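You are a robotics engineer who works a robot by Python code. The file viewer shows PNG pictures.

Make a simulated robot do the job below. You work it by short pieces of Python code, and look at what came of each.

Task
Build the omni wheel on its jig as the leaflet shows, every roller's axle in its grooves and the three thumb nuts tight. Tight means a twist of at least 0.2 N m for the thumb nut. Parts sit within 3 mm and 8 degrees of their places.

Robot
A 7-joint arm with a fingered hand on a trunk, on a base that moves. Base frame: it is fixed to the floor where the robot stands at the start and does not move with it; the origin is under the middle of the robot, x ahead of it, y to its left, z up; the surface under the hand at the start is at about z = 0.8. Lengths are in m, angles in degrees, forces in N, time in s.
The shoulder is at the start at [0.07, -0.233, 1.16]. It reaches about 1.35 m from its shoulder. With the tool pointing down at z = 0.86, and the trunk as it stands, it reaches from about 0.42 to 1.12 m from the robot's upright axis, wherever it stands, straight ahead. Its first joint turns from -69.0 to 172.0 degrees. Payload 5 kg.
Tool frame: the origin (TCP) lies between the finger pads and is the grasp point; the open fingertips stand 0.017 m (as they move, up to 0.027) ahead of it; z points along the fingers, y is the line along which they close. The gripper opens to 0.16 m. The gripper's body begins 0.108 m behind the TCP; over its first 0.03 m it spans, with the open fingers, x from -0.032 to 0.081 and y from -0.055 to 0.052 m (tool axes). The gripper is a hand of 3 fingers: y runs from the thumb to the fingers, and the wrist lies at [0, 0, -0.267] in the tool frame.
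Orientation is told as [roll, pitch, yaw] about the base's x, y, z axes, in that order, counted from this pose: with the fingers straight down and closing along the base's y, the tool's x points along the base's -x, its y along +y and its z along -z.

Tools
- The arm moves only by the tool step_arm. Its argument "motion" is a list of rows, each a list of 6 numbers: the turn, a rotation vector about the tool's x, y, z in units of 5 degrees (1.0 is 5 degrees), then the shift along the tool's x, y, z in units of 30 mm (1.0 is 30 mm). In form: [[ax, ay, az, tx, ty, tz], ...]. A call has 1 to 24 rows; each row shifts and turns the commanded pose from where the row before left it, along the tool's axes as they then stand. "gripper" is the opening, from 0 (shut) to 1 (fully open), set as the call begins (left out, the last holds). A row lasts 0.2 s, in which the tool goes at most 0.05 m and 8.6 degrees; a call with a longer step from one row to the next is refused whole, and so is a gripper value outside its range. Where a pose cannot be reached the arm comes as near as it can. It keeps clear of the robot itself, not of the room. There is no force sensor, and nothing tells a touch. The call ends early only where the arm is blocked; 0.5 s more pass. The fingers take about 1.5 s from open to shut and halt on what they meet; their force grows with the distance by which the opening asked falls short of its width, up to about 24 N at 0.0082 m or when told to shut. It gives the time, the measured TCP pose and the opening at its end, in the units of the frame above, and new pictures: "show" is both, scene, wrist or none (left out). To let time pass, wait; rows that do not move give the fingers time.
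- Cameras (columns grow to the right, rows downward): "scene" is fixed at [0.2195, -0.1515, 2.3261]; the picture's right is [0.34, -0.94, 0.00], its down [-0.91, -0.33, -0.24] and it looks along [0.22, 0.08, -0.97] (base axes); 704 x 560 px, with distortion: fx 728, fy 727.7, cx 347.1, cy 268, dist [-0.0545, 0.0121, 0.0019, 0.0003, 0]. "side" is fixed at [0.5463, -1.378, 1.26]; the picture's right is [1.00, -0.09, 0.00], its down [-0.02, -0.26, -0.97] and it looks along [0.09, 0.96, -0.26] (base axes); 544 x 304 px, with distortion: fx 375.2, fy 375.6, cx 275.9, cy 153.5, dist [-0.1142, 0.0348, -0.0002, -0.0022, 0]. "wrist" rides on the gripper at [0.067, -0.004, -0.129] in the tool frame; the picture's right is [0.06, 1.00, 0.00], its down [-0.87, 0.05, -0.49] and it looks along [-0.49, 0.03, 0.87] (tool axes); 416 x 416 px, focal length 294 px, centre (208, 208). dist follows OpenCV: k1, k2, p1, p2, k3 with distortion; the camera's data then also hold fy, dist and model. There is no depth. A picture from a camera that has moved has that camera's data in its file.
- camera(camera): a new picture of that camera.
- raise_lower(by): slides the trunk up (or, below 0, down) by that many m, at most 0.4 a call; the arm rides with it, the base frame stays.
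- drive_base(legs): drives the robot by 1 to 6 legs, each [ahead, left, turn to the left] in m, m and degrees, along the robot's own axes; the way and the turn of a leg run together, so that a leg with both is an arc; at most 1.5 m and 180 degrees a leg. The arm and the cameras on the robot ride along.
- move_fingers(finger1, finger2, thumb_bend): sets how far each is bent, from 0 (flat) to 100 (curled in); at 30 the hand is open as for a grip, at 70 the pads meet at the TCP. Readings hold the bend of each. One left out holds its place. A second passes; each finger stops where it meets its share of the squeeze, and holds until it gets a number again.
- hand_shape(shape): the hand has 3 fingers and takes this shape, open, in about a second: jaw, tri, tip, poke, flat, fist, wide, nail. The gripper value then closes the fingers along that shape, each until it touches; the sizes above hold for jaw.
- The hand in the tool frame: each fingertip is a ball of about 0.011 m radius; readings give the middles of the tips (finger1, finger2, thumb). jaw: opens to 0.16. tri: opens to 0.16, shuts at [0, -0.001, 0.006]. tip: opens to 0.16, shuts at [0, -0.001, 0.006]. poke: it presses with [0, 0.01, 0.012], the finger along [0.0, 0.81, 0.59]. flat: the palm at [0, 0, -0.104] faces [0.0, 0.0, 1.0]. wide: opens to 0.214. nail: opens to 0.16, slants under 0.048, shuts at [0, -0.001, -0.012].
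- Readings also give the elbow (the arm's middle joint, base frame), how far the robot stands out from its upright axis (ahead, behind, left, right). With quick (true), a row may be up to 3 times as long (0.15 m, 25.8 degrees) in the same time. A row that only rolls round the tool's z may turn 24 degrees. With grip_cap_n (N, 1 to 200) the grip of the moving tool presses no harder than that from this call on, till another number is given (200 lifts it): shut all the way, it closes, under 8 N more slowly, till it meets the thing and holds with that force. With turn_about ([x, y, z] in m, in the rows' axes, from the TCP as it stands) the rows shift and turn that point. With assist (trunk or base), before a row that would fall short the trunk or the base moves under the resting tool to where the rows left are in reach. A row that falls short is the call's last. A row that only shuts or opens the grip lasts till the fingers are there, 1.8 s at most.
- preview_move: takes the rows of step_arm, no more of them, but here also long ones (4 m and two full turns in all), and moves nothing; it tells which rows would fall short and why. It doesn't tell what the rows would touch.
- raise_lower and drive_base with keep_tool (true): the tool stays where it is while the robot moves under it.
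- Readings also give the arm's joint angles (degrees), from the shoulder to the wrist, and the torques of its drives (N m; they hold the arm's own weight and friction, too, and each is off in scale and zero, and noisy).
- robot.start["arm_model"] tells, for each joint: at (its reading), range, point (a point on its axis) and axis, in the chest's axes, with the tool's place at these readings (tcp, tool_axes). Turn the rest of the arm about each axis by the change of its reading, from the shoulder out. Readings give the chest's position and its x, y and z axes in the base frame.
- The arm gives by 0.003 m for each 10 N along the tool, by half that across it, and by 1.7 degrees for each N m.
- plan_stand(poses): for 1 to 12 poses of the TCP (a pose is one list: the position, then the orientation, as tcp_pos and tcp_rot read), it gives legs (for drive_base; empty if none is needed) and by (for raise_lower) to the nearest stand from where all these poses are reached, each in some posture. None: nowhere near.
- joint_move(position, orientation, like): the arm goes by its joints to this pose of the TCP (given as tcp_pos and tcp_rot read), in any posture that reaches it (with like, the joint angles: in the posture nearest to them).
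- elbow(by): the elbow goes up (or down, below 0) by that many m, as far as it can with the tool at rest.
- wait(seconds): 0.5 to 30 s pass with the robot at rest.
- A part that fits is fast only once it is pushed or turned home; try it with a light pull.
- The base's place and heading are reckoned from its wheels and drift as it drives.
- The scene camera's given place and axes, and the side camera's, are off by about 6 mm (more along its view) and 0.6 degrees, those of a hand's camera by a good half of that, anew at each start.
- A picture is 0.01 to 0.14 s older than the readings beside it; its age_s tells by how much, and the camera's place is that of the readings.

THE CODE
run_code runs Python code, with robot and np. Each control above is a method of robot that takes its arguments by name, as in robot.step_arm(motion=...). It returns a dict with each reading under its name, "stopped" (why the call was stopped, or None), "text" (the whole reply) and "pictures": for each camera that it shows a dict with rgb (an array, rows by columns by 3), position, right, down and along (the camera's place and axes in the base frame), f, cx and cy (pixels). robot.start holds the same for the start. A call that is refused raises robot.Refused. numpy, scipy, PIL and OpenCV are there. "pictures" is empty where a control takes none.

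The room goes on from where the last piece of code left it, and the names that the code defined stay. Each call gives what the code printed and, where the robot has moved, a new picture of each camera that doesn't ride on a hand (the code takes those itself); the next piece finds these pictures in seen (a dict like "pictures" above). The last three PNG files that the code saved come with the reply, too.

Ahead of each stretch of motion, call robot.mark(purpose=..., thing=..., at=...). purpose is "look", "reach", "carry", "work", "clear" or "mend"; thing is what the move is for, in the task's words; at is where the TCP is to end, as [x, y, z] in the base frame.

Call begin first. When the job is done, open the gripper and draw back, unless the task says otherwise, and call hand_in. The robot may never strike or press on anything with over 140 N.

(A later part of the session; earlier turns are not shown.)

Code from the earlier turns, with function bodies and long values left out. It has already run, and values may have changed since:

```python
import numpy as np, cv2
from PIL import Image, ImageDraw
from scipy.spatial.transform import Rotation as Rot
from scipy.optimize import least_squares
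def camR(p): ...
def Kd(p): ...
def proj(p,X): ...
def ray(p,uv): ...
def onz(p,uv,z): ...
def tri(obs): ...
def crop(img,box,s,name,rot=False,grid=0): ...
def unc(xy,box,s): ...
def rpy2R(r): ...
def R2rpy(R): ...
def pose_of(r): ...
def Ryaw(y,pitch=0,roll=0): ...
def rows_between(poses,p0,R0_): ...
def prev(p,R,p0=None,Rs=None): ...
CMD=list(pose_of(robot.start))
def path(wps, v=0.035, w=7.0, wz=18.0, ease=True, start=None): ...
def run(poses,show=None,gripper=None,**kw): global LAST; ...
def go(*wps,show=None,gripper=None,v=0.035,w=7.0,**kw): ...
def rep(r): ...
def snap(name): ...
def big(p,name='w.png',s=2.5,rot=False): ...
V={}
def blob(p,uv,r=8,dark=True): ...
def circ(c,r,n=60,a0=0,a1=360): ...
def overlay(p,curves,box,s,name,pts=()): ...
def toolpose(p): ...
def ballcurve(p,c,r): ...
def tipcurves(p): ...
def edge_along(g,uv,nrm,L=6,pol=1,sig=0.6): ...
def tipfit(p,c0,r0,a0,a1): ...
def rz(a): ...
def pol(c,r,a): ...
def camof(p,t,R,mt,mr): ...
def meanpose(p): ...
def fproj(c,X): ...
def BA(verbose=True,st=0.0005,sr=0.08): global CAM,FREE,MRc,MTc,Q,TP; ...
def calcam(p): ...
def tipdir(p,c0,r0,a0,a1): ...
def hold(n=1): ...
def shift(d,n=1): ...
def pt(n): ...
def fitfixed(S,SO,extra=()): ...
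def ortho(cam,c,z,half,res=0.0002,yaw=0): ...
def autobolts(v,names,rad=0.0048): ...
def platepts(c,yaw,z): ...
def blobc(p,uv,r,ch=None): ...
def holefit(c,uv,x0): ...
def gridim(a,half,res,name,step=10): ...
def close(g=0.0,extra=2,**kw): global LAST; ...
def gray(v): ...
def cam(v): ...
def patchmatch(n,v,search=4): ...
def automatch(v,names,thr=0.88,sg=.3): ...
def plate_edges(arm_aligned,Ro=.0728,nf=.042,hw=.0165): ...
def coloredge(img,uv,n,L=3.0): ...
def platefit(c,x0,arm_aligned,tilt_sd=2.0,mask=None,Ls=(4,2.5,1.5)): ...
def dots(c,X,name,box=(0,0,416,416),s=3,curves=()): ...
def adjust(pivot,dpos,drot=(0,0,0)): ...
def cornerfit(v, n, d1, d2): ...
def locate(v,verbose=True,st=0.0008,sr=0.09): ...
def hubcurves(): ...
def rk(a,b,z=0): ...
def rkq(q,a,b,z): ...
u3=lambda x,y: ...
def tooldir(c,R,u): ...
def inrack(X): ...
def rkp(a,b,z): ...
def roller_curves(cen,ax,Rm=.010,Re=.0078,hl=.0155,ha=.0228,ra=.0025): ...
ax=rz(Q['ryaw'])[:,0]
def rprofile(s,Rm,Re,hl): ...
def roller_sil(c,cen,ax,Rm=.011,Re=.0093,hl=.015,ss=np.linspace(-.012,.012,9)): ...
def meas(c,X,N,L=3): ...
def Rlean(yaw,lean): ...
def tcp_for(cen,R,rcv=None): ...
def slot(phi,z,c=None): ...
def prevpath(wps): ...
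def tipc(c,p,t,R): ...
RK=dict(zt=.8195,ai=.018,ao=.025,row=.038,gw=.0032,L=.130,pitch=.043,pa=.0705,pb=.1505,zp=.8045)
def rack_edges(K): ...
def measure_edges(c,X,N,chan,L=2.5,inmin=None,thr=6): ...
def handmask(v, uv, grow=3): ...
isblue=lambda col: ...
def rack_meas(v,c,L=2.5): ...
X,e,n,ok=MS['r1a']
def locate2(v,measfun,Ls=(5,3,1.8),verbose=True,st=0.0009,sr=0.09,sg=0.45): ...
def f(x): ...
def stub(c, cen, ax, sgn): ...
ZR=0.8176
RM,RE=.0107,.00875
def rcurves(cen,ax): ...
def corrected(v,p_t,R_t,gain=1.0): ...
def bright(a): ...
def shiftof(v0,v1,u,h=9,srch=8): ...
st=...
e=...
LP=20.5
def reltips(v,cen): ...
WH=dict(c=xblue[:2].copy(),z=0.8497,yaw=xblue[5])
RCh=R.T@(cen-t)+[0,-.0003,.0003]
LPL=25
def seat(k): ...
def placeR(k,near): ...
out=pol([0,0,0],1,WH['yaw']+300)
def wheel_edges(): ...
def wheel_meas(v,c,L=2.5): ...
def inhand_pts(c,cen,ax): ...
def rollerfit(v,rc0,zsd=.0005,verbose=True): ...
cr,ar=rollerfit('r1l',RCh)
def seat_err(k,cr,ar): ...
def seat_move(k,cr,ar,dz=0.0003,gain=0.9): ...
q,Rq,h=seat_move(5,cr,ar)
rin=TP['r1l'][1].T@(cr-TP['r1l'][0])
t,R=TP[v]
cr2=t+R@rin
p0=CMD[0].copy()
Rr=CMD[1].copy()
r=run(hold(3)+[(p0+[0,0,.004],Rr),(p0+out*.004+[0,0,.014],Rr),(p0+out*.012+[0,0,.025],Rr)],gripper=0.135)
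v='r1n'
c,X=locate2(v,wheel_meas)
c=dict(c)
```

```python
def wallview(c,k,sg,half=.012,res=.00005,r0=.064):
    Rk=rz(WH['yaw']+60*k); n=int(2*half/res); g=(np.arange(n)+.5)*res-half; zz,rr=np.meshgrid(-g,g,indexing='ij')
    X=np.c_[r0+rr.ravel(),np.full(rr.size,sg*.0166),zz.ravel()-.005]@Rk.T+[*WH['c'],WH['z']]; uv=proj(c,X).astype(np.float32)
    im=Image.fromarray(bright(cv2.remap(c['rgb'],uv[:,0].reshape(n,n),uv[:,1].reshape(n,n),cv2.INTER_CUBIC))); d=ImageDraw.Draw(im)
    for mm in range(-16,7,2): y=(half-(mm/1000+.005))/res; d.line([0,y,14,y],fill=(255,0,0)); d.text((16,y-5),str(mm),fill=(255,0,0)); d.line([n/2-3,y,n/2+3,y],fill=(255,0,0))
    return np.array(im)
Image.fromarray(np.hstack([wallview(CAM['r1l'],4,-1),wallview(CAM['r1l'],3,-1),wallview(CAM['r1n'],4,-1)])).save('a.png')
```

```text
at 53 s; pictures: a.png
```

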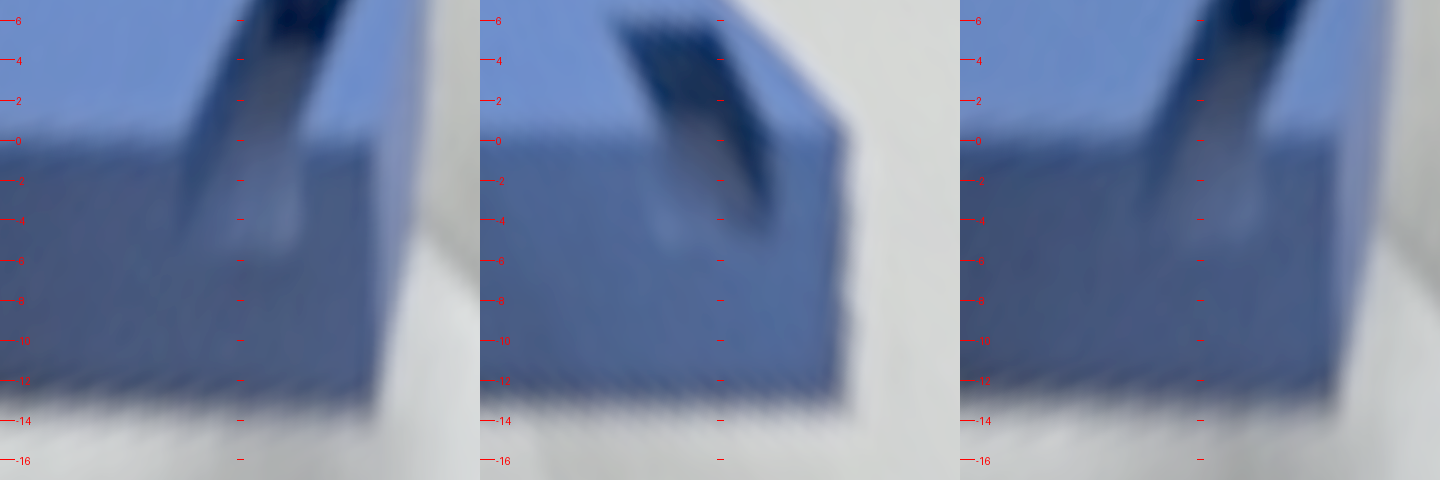

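```python
def L3(p): return [round(float(u),4) for u in p]
def cur_yaw():
    return CUR['yaw']
CUR=dict(yaw=42.2,n=1)
def leanpath(p1,y1,l1,vias=(),y0=None,l0=None):
    pass
def way(points,y0,y1,l0,l1,f0=0.0,f1=1.0,R_end=None,step=0.02):
    # points: polyline after the present place; yaw and lean blend between fractions f0 and f1 of its length; corners rounded
    P_=np.array([CMD[0]]+[np.array(q,float) for q in points])
    for it in range(2):
        N=[P_[0]]
        for i in range(1,len(P_)-1):
            a,b,c_=P_[i-1],P_[i],P_[i+1]; N+=[b+(a-b)*min(.25,.03/np.linalg.norm(a-b)),b+(c_-b)*min(.25,.03/np.linalg.norm(c_-b))]
        P_=np.array(N+[P_[-1]])
    d=np.r_[0,np.cumsum(np.linalg.norm(np.diff(P_,axis=0),axis=1))]; ss=np.linspace(0,d[-1],max(int(d[-1]/.004),8))[1:]
    E0=Rot.from_matrix(CMD[1]@Rlean(y0,l0).T).as_rotvec(); out=[]
    for s_ in ss:
        f=np.clip((s_/d[-1]-f0)/(f1-f0),0,1)
        out.append((np.array([np.interp(s_,d,P_[:,k]) for k in range(3)]),Rot.from_rotvec(E0*(1-f)).as_matrix()@Rlean(y0+(y1-y0)*f,l0+(l1-l0)*f)))
    return out
def goway(wps,v=0.04,w=8.0,pre=(),**kw):
    st=pre[-1] if pre else None
    return run(list(pre)+path(wps,v=v,w=w,start=st),**kw)
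def showroller(v,cen_,ax_,X,name):
    c=dict(CAM[v]); c['rgb']=bright(c['rgb']); return dots(c,X,name,(120,105,310,245),5,curves=rcurves(cen_,ax_))
def pick(a,b,py,y0,l0,vias=()):
    CUR['n']+=1; n='r%d'%CUR['n']; R1=Rlean(py,LP); cen=rkp(a,b,ZR); pk=tcp_for(cen,R1)
    robot.mark(purpose='reach',thing='roller',at=L3(pk))
    r=goway(way(list(vias)+[pk+[0,0,.045],pk+[0,0,.018]],y0,py,l0,LP,0.03,0.9)); rep(r)
    if r['stopped']: return None
    v=n+'a'; snap(v); c,X=locate2(v,rack_meas); xa=R1[:,0]; y,e=stub(c,cen,xa,1); print('  stub',round(y*1000,2),round(e*1000,2))
    if abs(e-.0222)<.003: cen=cen+xa*(e-.0222)
    pk=tcp_for(cen,R1); q,Rq=corrected(v,pk,R1,0.9); q=q-[0,0,.0003]
    r=run([(q+[0,0,d],Rq) for d in (.011,.005,.0015,0)]); v=n+'b'; snap(v); c,X=locate2(v,rack_meas); d=(TP[v][0]-pk)*1000; print('  off target',d.round(2),'tau',r['joint torques']); reltips(v,cen)
    CUR.update(cen=cen,pk=pk,py=py,name=n,d=d,X=X); return d
def grip():
    n=CUR['name']; cen=CUR['cen']; r=close(grip_cap_n=8,extra=2); rep(r); v=n+'c'; snap(v); c,X=locate2(v,rack_meas); reltips(v,cen)
    t,R=TP[v]; CUR['rc']=R.T@(cen-t); print('  roller in hand',(CUR['rc']*1000).round(2))
    return showroller(v,cen,R[:,0],X,'a.png')
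d=pick(-.038,-.0645,12.55,42.2,25)
if d is not None and abs(d[0])<1.5 and abs(d[1])<1.5 and -0.9<d[2]<0.9: grip()
else: showroller(CUR['name']+'b',CUR['cen'],ax,CUR['X'],'a.png')
```

```text
t 55.3 tcp [0.5667, -0.4199, 0.8533] [20.4, -0.2, 12.5] err mm [-1.2 -0.6  2. ] w 0.021 bend [65.0, 65.0, 65.0]
  tips [[0.0154, 0.021, 0.0069], [-0.0158, 0.021, 0.0058], [-0.0007, -0.0233, 0.0048]]
  q [124.7, 75.1, -126.2, 120.8, -72.4, 22.8, 33.6] tau [17.86, -14.37, 14.12, 1.36, 0.51, 0.5, 0.01]
r2a edges 94 med px 0.14 tcp [ 0.5657 -0.4204  0.8525] vs cmd [-2.24 -1.08  1.2 ] sd [0.1  0.1  0.16] rot [-0.07 -0.25 -0.03]
  stub -0.64 22.62
r2b edges 72 med px 0.14 tcp [ 0.5679 -0.419   0.8333] vs cmd [-1.56 -0.55  1.29] sd [0.1  0.09 0.14] rot [-0.09 -0.18  0.06]
  off target [ 0.46  0.42 -0.09] tau [16.62, -14.02, 13.09, 1.97, 0.57, 0.51, 0.05]
  tips rel [[-14.9, 15.4, 16.6], [16.3, 15.0, 17.6], [0.9, -25.5, 3.0]]
t 58.0 tcp [0.5679, -0.4187, 0.8332] [20.5, 0.0, 12.6] err mm [-1.6 -0.3  1.2] w 0.0122 bend [67.0, 67.0, 67.0]
  tips [[0.0142, 0.0172, 0.0066], [-0.0145, 0.0163, 0.0061], [-0.0002, -0.0166, 0.0039]]
  q [122.4, 74.6, -126.5, 120.2, -70.7, 21.7, 33.1] tau [17.46, -13.92, 14.55, 1.54, 0.56, 0.7, 0.01]
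r2c edges 67 med px 0.13 tcp [ 0.568  -0.4193  0.8328] vs cmd [-1.52 -0.88  0.79] sd [0.1  0.12 0.14] rot [-0.08 -0.22  0.06]
  tips rel [[-13.7, 11.4, 15.0], [15.0, 10.4, 15.1], [0.7, -21.2, 5.7]]
  roller in hand [ 0.5   1.29 16.66]
at 58 s; pictures: scene, side, a.png
```

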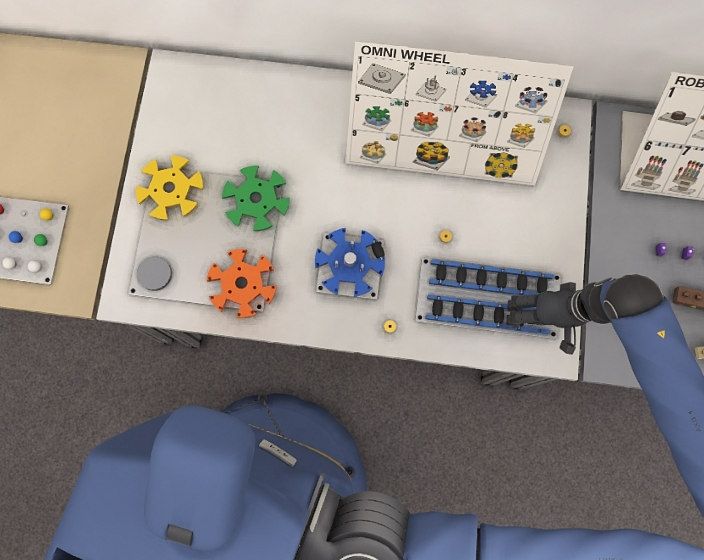

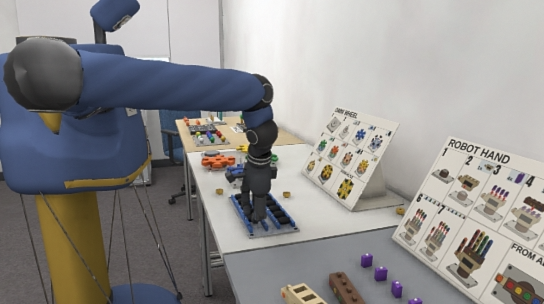

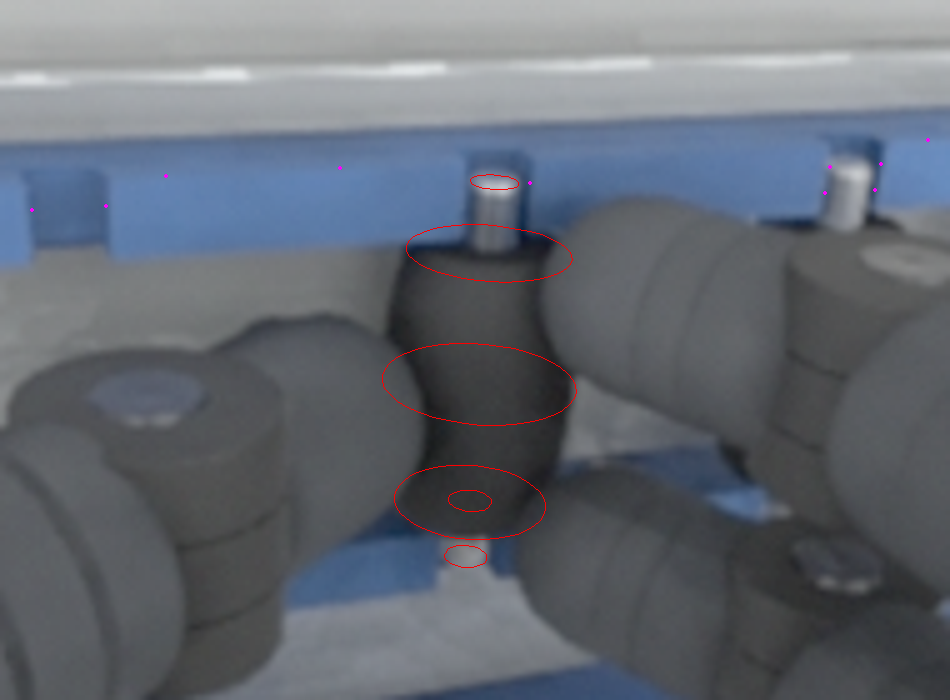

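```python
import inspect
def inhand_pts(c,cen,ax):
    d=c['position']-cen; d=d-ax*(d@ax); d/=np.linalg.norm(d); u=np.cross(ax,d)
    if u@c['right']<0: u=-u
    X=[];N=[];tag=[]
    def add(p,n,t): X.append(p); N.append(n); tag.append(t)
    for s_ in (.0183,.0193,.0203):
        for sg in (1,-1): add(cen+ax*s_+u*sg*.0026,u*sg,0)
    for s_ in (-.0215,-.0222):
        for sg in (1,-1): add(cen+ax*s_+u*sg*.0025,u*sg,1)
    for a in (-25,0,25): a=np.radians(a); add(cen+ax*.0220+.0022*(-d*np.cos(a)+u*np.sin(a)),ax,2); add(cen-ax*.0222+.0022*(d*np.cos(a)+u*np.sin(a)),-ax,3)
    for a in (-60,-45,-30,30,42): a=np.radians(a); add(cen+ax*.0152+.0085*(-d*np.cos(a)+u*np.sin(a)),ax*np.cos(a)+u*np.sin(a)*.4,4)
    for a in (-40,-25,-10,0,10,25): a=np.radians(a); add(cen-ax*.0149+.0085*(d*np.cos(a)+u*np.sin(a)),-ax*np.cos(a)+u*np.sin(a)*.4,5)
    for s_ in (.0085,.0105,.0125): add(cen+ax*s_-u*(rprofile(s_,RM,RE,.015)-.0002),-u,6)
    for s_ in (-.004,-.002,0): add(cen+ax*s_+u*rprofile(s_,RM,RE,.015),u,7)
    return np.array(X),np.array(N),np.array(tag)
def carry(k,y2=None,vias=None,f1=0.85,**kw):
    n=CUR['name']; py=CUR['py']
    if y2 is None: y2,_=placeR(k,py)
    R2=Rlean(y2,LPL); out=pol([0,0,0],1,WH['yaw']+60*k); hov=tcp_for(seat(k)+[0,0,.013],R2,CUR['rc'])
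    robot.mark(purpose='carry',thing='roller',at=L3(hov-[0,0,.013]))
    pre=[(CMD[0]+[0,0,d],CMD[1].copy()) for d in (.003,.011)]
    if vias is None: vias=[hov+out*.035+[0,0,.018]]
    sv=CMD[0].copy(); CMD[0]=pre[-1][0]; w=way([CMD[0]+[0,0,.03]]+list(vias)+[hov+[0,0,.012],hov],py,y2,LP,LPL,0.05,f1); CMD[0]=sv
    r=goway(w,pre=pre,v=0.036,**kw); rep(r); CUR.update(k=k,y2=y2,out=out)
    if r['stopped']: return None
    return hovermeas(n+'d')
def hovermeas(v):
    snap(v); c,X=locate2(v,wheel_meas); cr,ar=rollerfit(v,CUR['rc']); CUR.update(cr=cr,ar=ar,rin=TP[v][1].T@(cr-TP[v][0])); e=np.round(seat_err(CUR['k'],cr,ar),2); print('  radial,along,up,yaw,tilt',e)
    c=dict(c); c['rgb']=bright(c['rgb']); a=dots(c,X,None,(60,0,416,300),2.4); b=dots(c,inhand_pts(c,cr,ar)[0],None,(175,130,255,230),7.2)
    Image.fromarray(np.hstack([np.array(a),np.array(b)])).save('b.png'); return e
def lower():
    k=CUR['k']; q,Rq,h=seat_move(k,CUR['cr'],CUR['ar'],dz=-0.0001)
    r=run([(q+[0,0,d],Rq) for d in (h-.002,.007,.0035,.001,0)]); rep(r); v=CUR['name']+'e'; snap(v)
    c,X=locate2(v,wheel_meas); t,R=TP[v]; e=np.round(seat_err(k,t+R@CUR['rin'],R[:,0]),2)[:3]; print('  by hand pose: radial,along,up',e)
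    c=dict(c); c['rgb']=bright(c['rgb']); dots(c,X,'c.png',(160,120,270,235),8); return e
carry(4)
```

```text
t 61.1 tcp [0.5311, -0.1116, 0.8731] [24.9, -0.2, -17.2] err mm [-1.3 -1.4 -1.5] w 0.0 bend [71.0, 71.0, 70.0]
  tips [[0.0151, 0.0052, 0.0064], [-0.0145, 0.0066, 0.0061], [0.0005, -0.0055, 0.0036]]
  q [117.0, 52.1, -116.8, 141.9, -50.5, -0.7, 105.1] tau [22.25, -6.92, 11.72, 0.09, 1.18, -0.27, 0.01]
r2d edges 85 med px 0.24 tcp [ 0.5303 -0.1123  0.8735] vs cmd [-2.07 -2.04 -1.02] sd [0.14 0.17 0.26] rot [-0.16 -0.21 -0.03]
  roller in hand [-0.36  1.11 16.76] yaw 1.66 tilt 0.0 res by group [0.1, -0.1, 0.9, -0.1, -2.2, 1.0, None, -1.3]
  radial,along,up,yaw,tilt [ 2.7  -0.45 11.8  -1.53 -0.45]
at 61 s; pictures: scene, side, b.png
```

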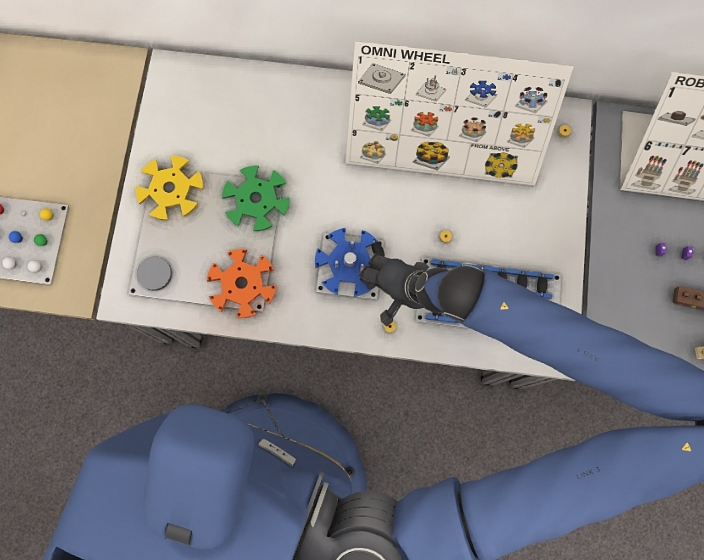

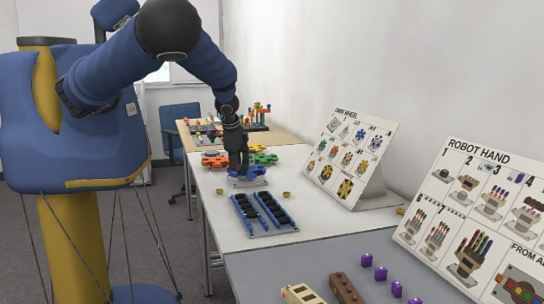

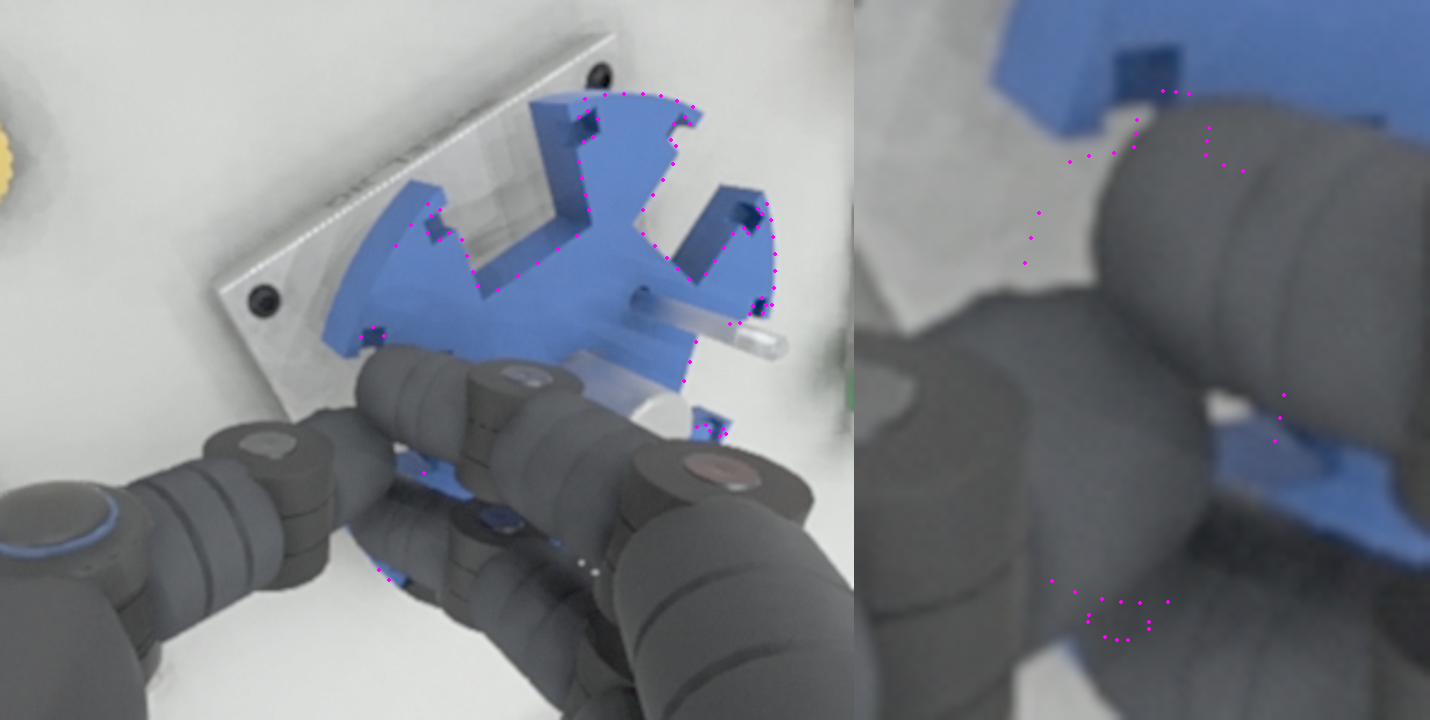

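```python
crop(seen['scene']['rgb'],(400,220,600,380),7,'a.png',grid=20)
crop(seen['side']['rgb'],(200,160,320,250),12,'b.png',grid=10)
```

```text
at 61 s; pictures: a.png, b.png
```

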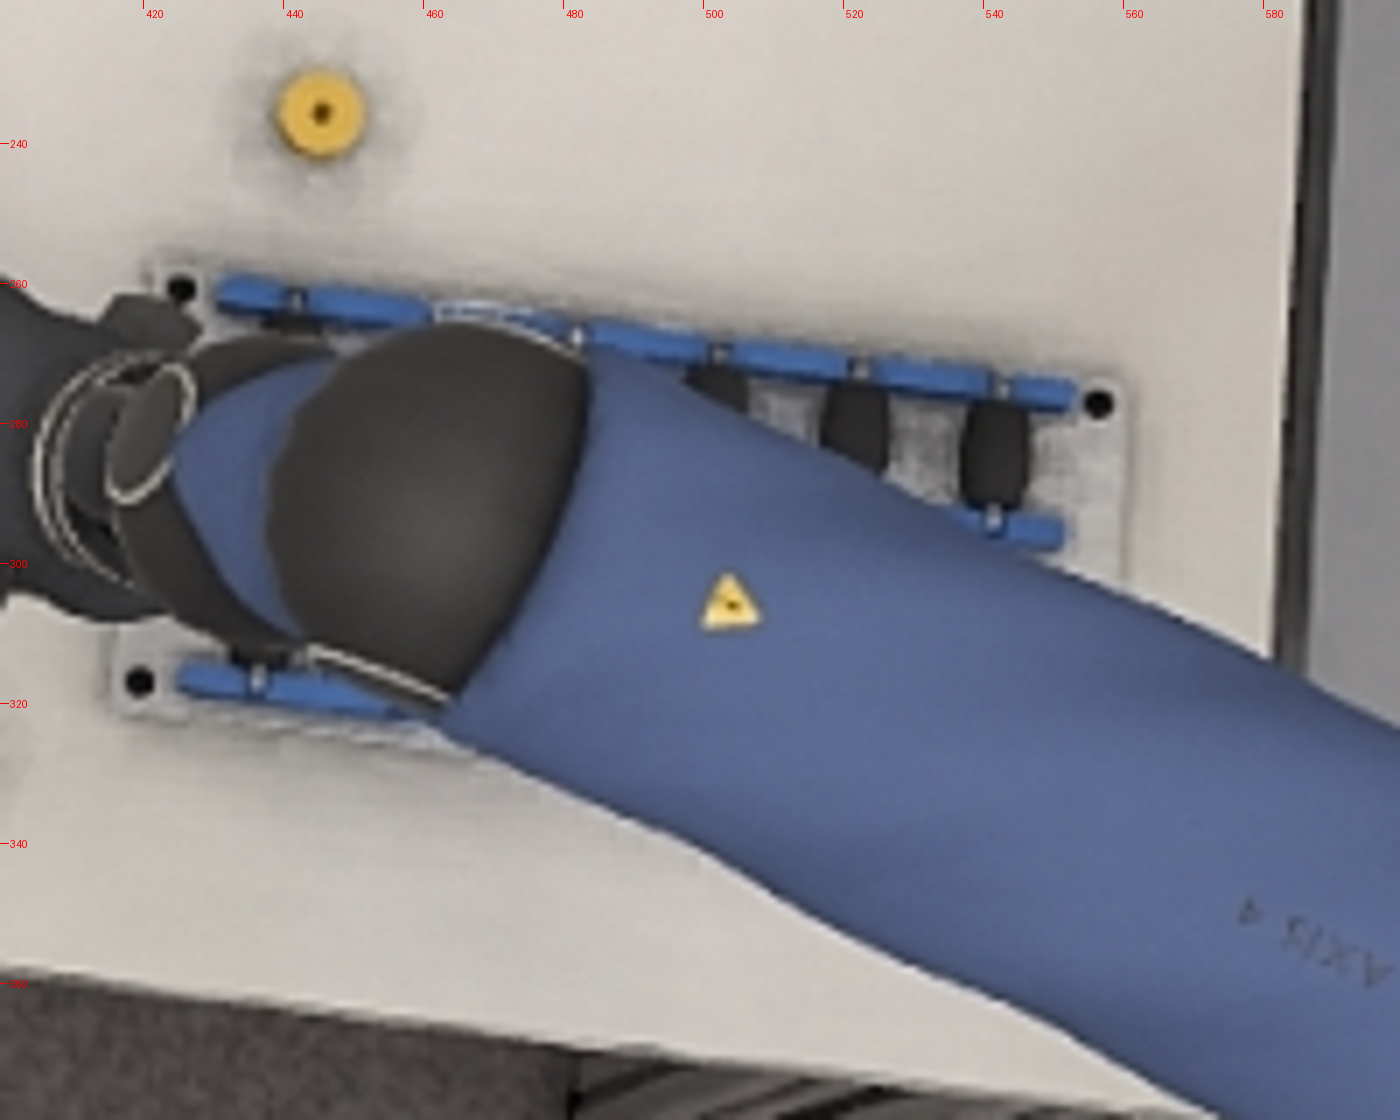

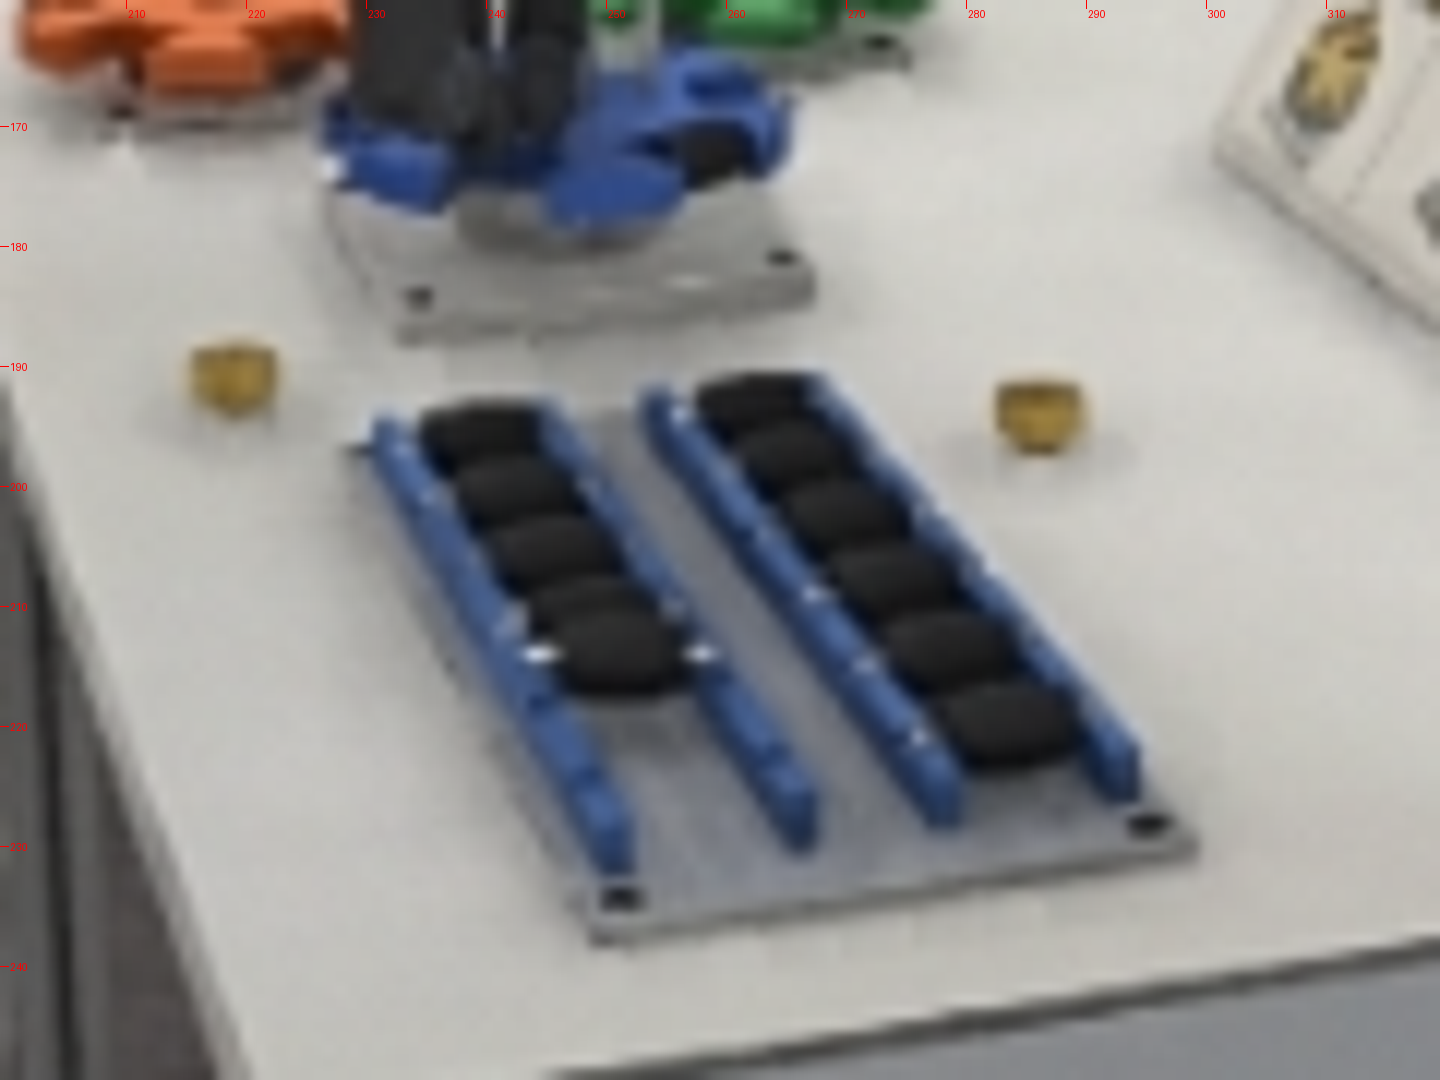

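```python
R1=Rlean(12.55,LP); cen=rkp(-.038,-.05,ZR+.0038); pk=tcp_for(cen,R1)
robot.mark(purpose='mend',thing='roller',at=L3(pk))
r=goway(way([CMD[0]+CUR['out']*.03+[0,0,.012],pk+[0,0,.045],pk+[0,0,.024]],-17.1,12.55,25,LP,0.1,0.9),gripper=0.135); rep(r)
v='r2f'; p=snap(v); c,X=locate2(v,rack_meas)
c=dict(c); c['rgb']=bright(c['rgb']); dots(c,X,'a.png',(120,95,320,245),7,curves=rcurves(cen,ax))
```

```text
t 63.7 tcp [0.564, -0.4047, 0.8608] [20.6, 0.1, 12.3] err mm [-0.7  0.5 -0.3] w 0.0215 bend [65.0, 65.0, 65.0]
  tips [[0.0152, 0.0208, 0.0063], [-0.0154, 0.0215, 0.0057], [0.0, -0.0227, 0.0041]]
  q [125.7, 74.1, -126.1, 122.1, -71.9, 23.7, 36.2] tau [17.79, -15.36, 13.35, 0.85, 0.59, 0.63, -0.05]
r2f edges 96 med px 0.13 tcp [ 0.5637 -0.4047  0.8619] vs cmd [-1.05  0.46  0.76] sd [0.09 0.12 0.2 ] rot [ 0.29  0.02 -0.19]
at 64 s; pictures: scene, side, a.png
```

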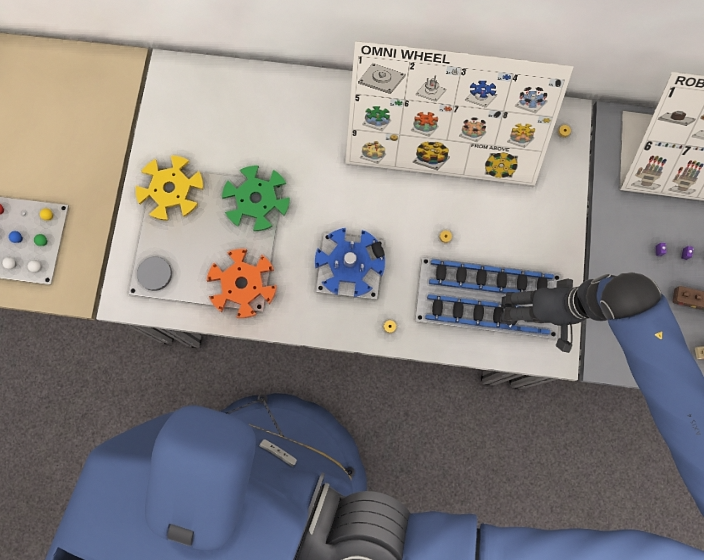

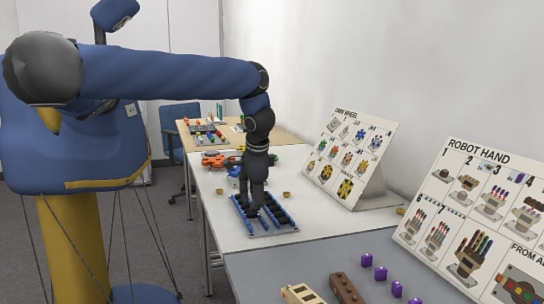

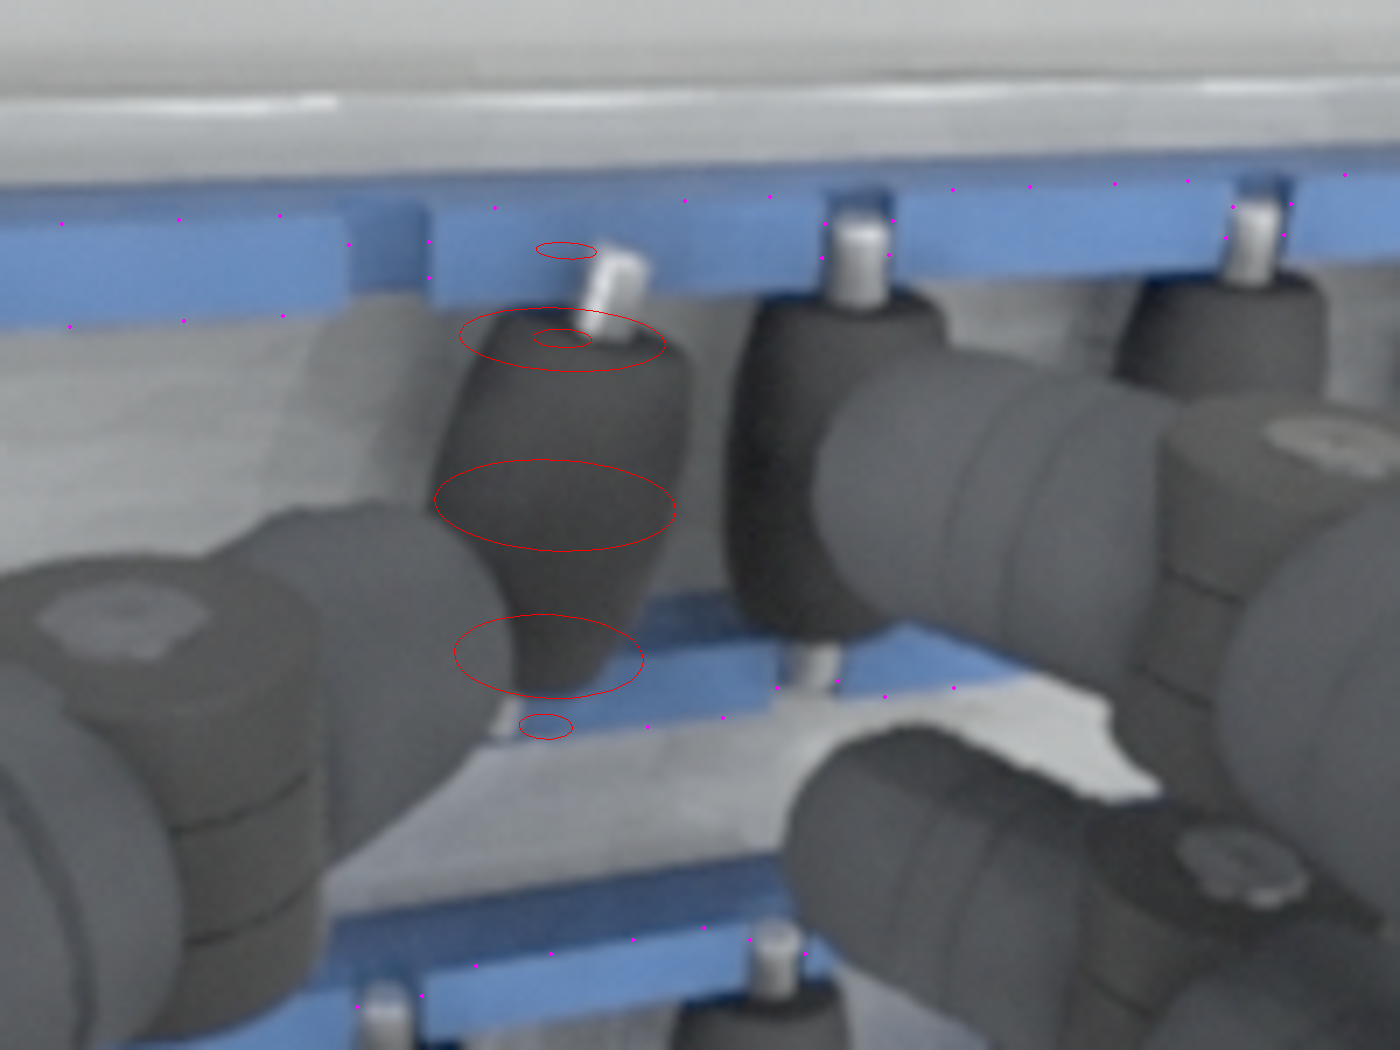

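```python
c=CAM['r2f']; zc=RK['zt']+.0025
En=onz(c,unc((624,258),(120,95),7),zc)[0]; Ef=onz(c,unc((497,727),(120,95),7),zc)[0]
cen=(En+Ef)/2; a2=(Ef-En)/np.linalg.norm(Ef-En); yaw2=np.degrees(np.arctan2(a2[1],a2[0])); print(inrack(En),inrack(Ef),inrack(cen),np.linalg.norm(Ef-En),yaw2)
def f(x):
    X,N=roller_sil(c,cen+rz(yaw2)@[0,x[0],0],pol([0,0,0],1,yaw2+x[1]),RM,RE); return ((proj(c,X)-e)*n).sum(1)[st>4]
e,n,st=meas(c,*roller_sil(c,cen,a2,RM,RE),L=3); s=least_squares(f,[0,0],x_scale=[.001,1],loss='cauchy',f_scale=.4); print(s.x,np.median(np.abs(s.fun)))
cen=cen+rz(yaw2)@[0,s.x[0],0]; yaw2+=s.x[1]; a2=pol([0,0,0],1,yaw2)
R1=Rlean(yaw2-1,22.7); pk=cen+rz(yaw2)@[0,-.0065,.0125]
for nm,f_ in [('f1',[.015,.0211,.0062]),('f2',[-.015,.0211,.0062]),('th',[0,-.0222,.0047])]: print(nm,inrack(pk+R1@np.array(f_)))
c=dict(c); c['rgb']=bright(c['rgb']); overlay(c,rcurves(cen,a2),(150,110,260,215),10,'a.png')
```

```text
[-59.6 -44.8 821.4] [-16.1 -54.9 821.4] [-37.9 -49.8 821.4] 0.044710815969308225 -0.4664597091353451
[-0.0007 -1.1371] 0.12073310005016209
f1 [-48.4 -31.8 836.3]
f2 [-19.4 -39.7 836.3]
th [-44.5 -74.9 820.9]
at 64 s; pictures: a.png
```

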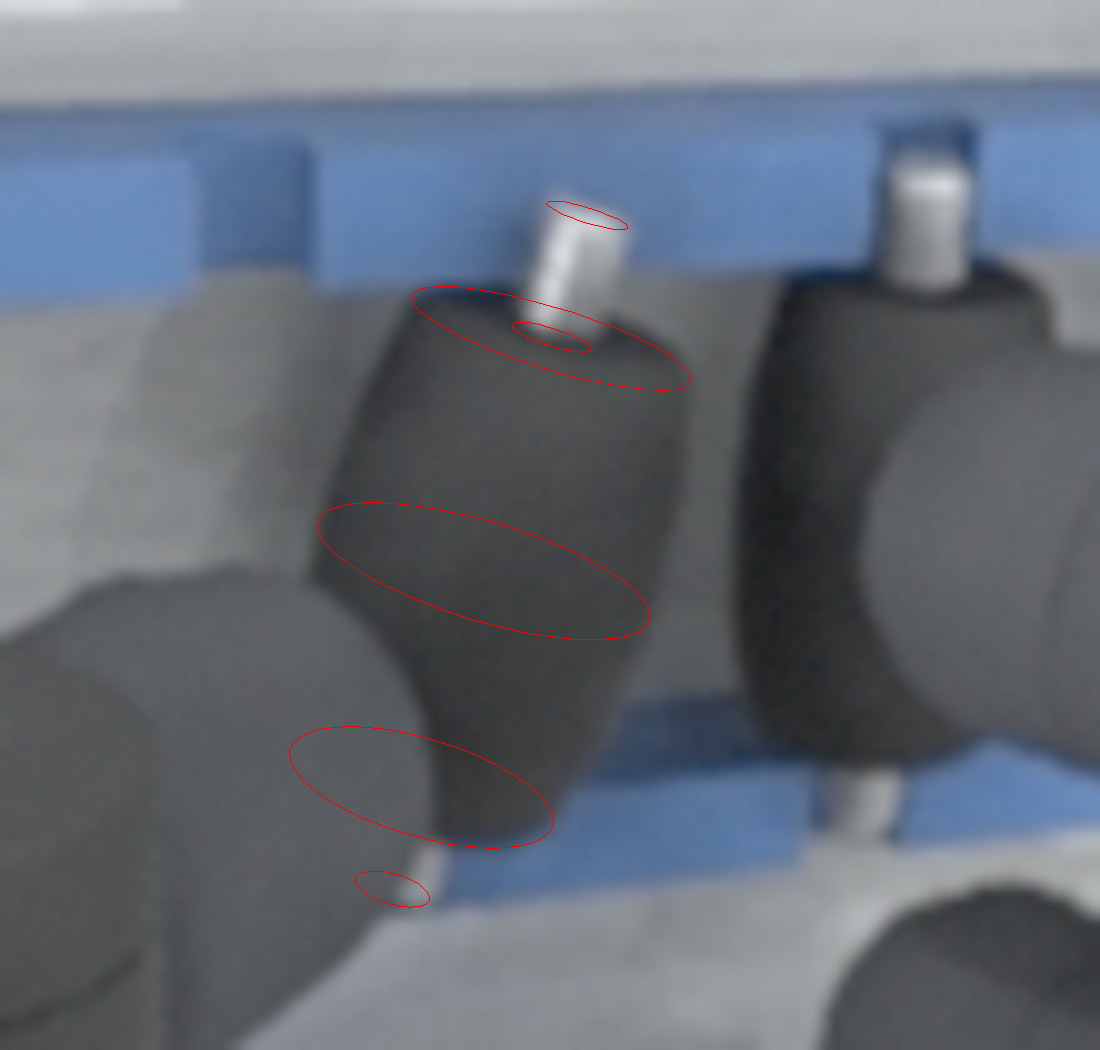

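```python
R1=Rlean(yaw2+3.3,22.7); pk=cen+rz(yaw2)@[0,-.0073,.0136]
q,Rq=corrected('r2f',pk,R1,0.9); q=q-[0,0,.0002]
r=run([(q+[0,0,.02],Rot.from_matrix([CMD[1],Rq]).mean().as_matrix())]+[(q+[0,0,d],Rq) for d in (.012,.005,.0015,0)]); rep(r)
v='r2g'; snap(v); c,X=locate2(v,rack_meas); d=(TP[v][0]-pk)*1000; print('off',d); reltips(v,cen)
im1=showroller(v,cen,a2,X,None)
if np.abs(d).max()<1.5:
    r=close(grip_cap_n=12,extra=2); rep(r); v='r2h'; snap(v); c,X=locate2(v,rack_meas); reltips(v,cen)
    im2=showroller(v,cen,a2,X,'b.png')
im1.save('a.png')
```

```text
t 64.9 tcp [0.5627, -0.4067, 0.8347] [22.4, 0.0, 1.8] err mm [-1.4 -0.1  0.6] w 0.0215 bend [65.0, 65.0, 65.0]
  tips [[0.0152, 0.0208, 0.0063], [-0.0154, 0.0215, 0.0057], [0.0, -0.0227, 0.0041]]
  q [122.0, 77.8, -124.1, 123.1, -68.8, 20.0, 44.9] tau [15.93, -14.18, 12.94, 1.52, 0.8, 0.62, -0.09]
r2g edges 84 med px 0.09 tcp [ 0.5628 -0.4075  0.8359] vs cmd [-1.29 -0.99  1.82] sd [0.11 0.1  0.13] rot [-0.04  0.07 -0.05]
off [-0.3457 -1.3994  0.9409]
  tips rel [[-13.3, 15.7, 16.7], [16.8, 10.4, 17.4], [-6.1, -27.5, 2.1]]
t 66.6 tcp [0.5624, -0.4068, 0.8343] [22.4, 0.0, 1.8] err mm [-1.7 -0.2  0.2] w 0.0125 bend [67.0, 67.0, 67.0]
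  tips [[0.0154, 0.0175, 0.0054], [-0.0151, 0.0174, 0.0064], [-0.0004, -0.0183, 0.0051]]
  q [121.9, 77.9, -124.1, 123.0, -68.8, 20.0, 44.8] tau [15.98, -13.84, 13.83, 2.16, 0.67, 0.51, -0.02]
r2h edges 77 med px 0.11 tcp [ 0.5627 -0.4078  0.8356] vs cmd [-1.36 -1.22  1.48] sd [0.11 0.1  0.13] rot [-0.05  0.05 -0.03]
  tips rel [[-14.3, 12.2, 15.9], [15.7, 6.8, 14.9], [-4.9, -23.4, 2.5]]
at 67 s; pictures: scene, side, b.png, a.png
```

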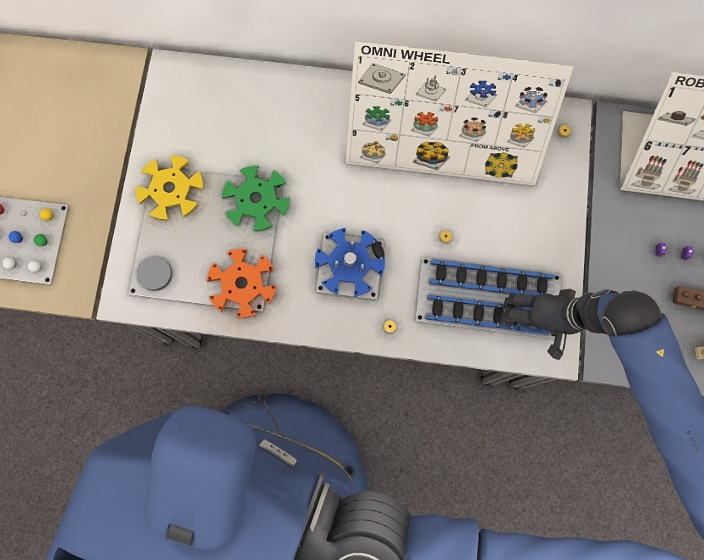

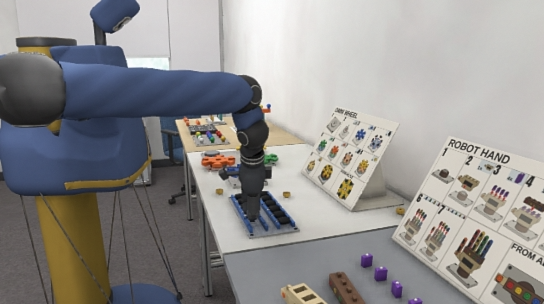

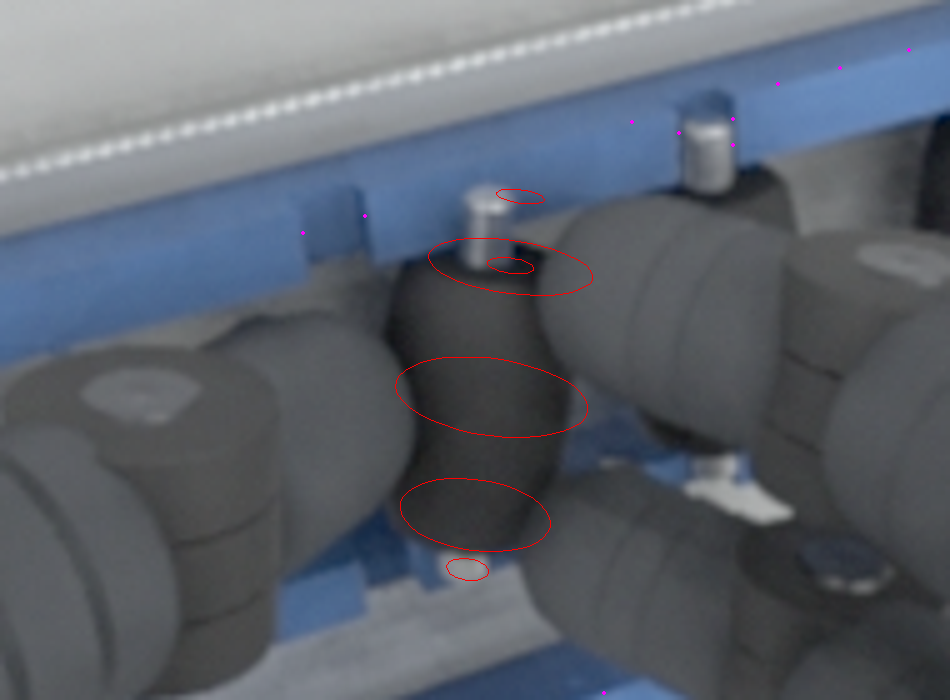

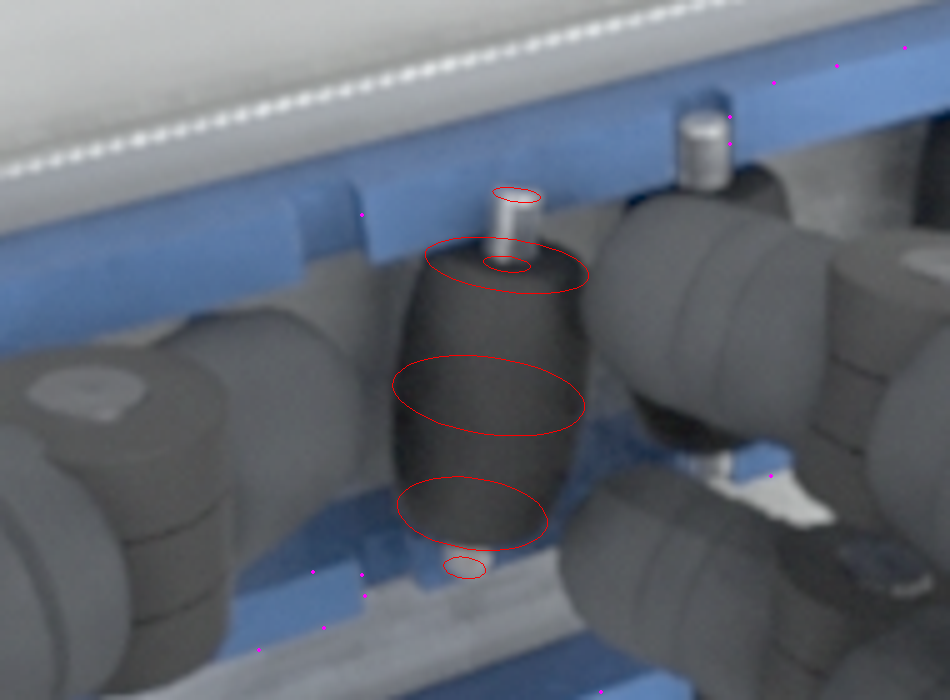

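```python
CUR.update(name='r2x',py=yaw2+3.3); t,R=TP['r2h']; rc0=R.T@(cen-t); rc0[1]=0.0005; print(rc0)
robot.mark(purpose='carry',thing='roller',at=L3(tcp_for(seat(4),Rlean(-17.1,25),rc0)))
r=run([(CMD[0]+[0,0,d],CMD[1].copy()) for d in (.001,.003,.008)]); rep(r); v='r2i'; snap(v); c,X=locate2(v,rack_meas)
cr,ar=rollerfit(v,rc0); CUR['rc']=TP[v][1].T@(cr-TP[v][0])
c=dict(c); c['rgb']=bright(c['rgb']); dots(c,inhand_pts(c,cr,ar)[0],'b.png',(160,125,270,230),8)
```

```text
[-0.0009  0.0005  0.0165]
t 67.6 tcp [0.5633, -0.4061, 0.8428] [22.4, 0.0, 1.8] err mm [-0.8  0.5  0.7] w 0.0125 bend [67.0, 67.0, 67.0]
  tips [[0.0154, 0.0175, 0.0054], [-0.0151, 0.0174, 0.0064], [-0.0004, -0.0183, 0.0051]]
  q [122.4, 78.0, -123.6, 123.2, -69.5, 20.5, 45.1] tau [15.53, -14.56, 13.94, 1.64, 0.77, 0.62, -0.04]
r2i edges 82 med px 0.14 tcp [ 0.5626 -0.4075  0.8426] vs cmd [-1.42 -0.91  0.5 ] sd [0.1  0.11 0.15] rot [-0.03 -0.   -0.01]
  roller in hand [-0.71  0.79 14.89] yaw -0.84 tilt -0.06 res by group [1.1, 0.0, 0.1, -0.1, -0.2, -0.1, -0.1, 0.5]
at 68 s; pictures: scene, side, b.png
```

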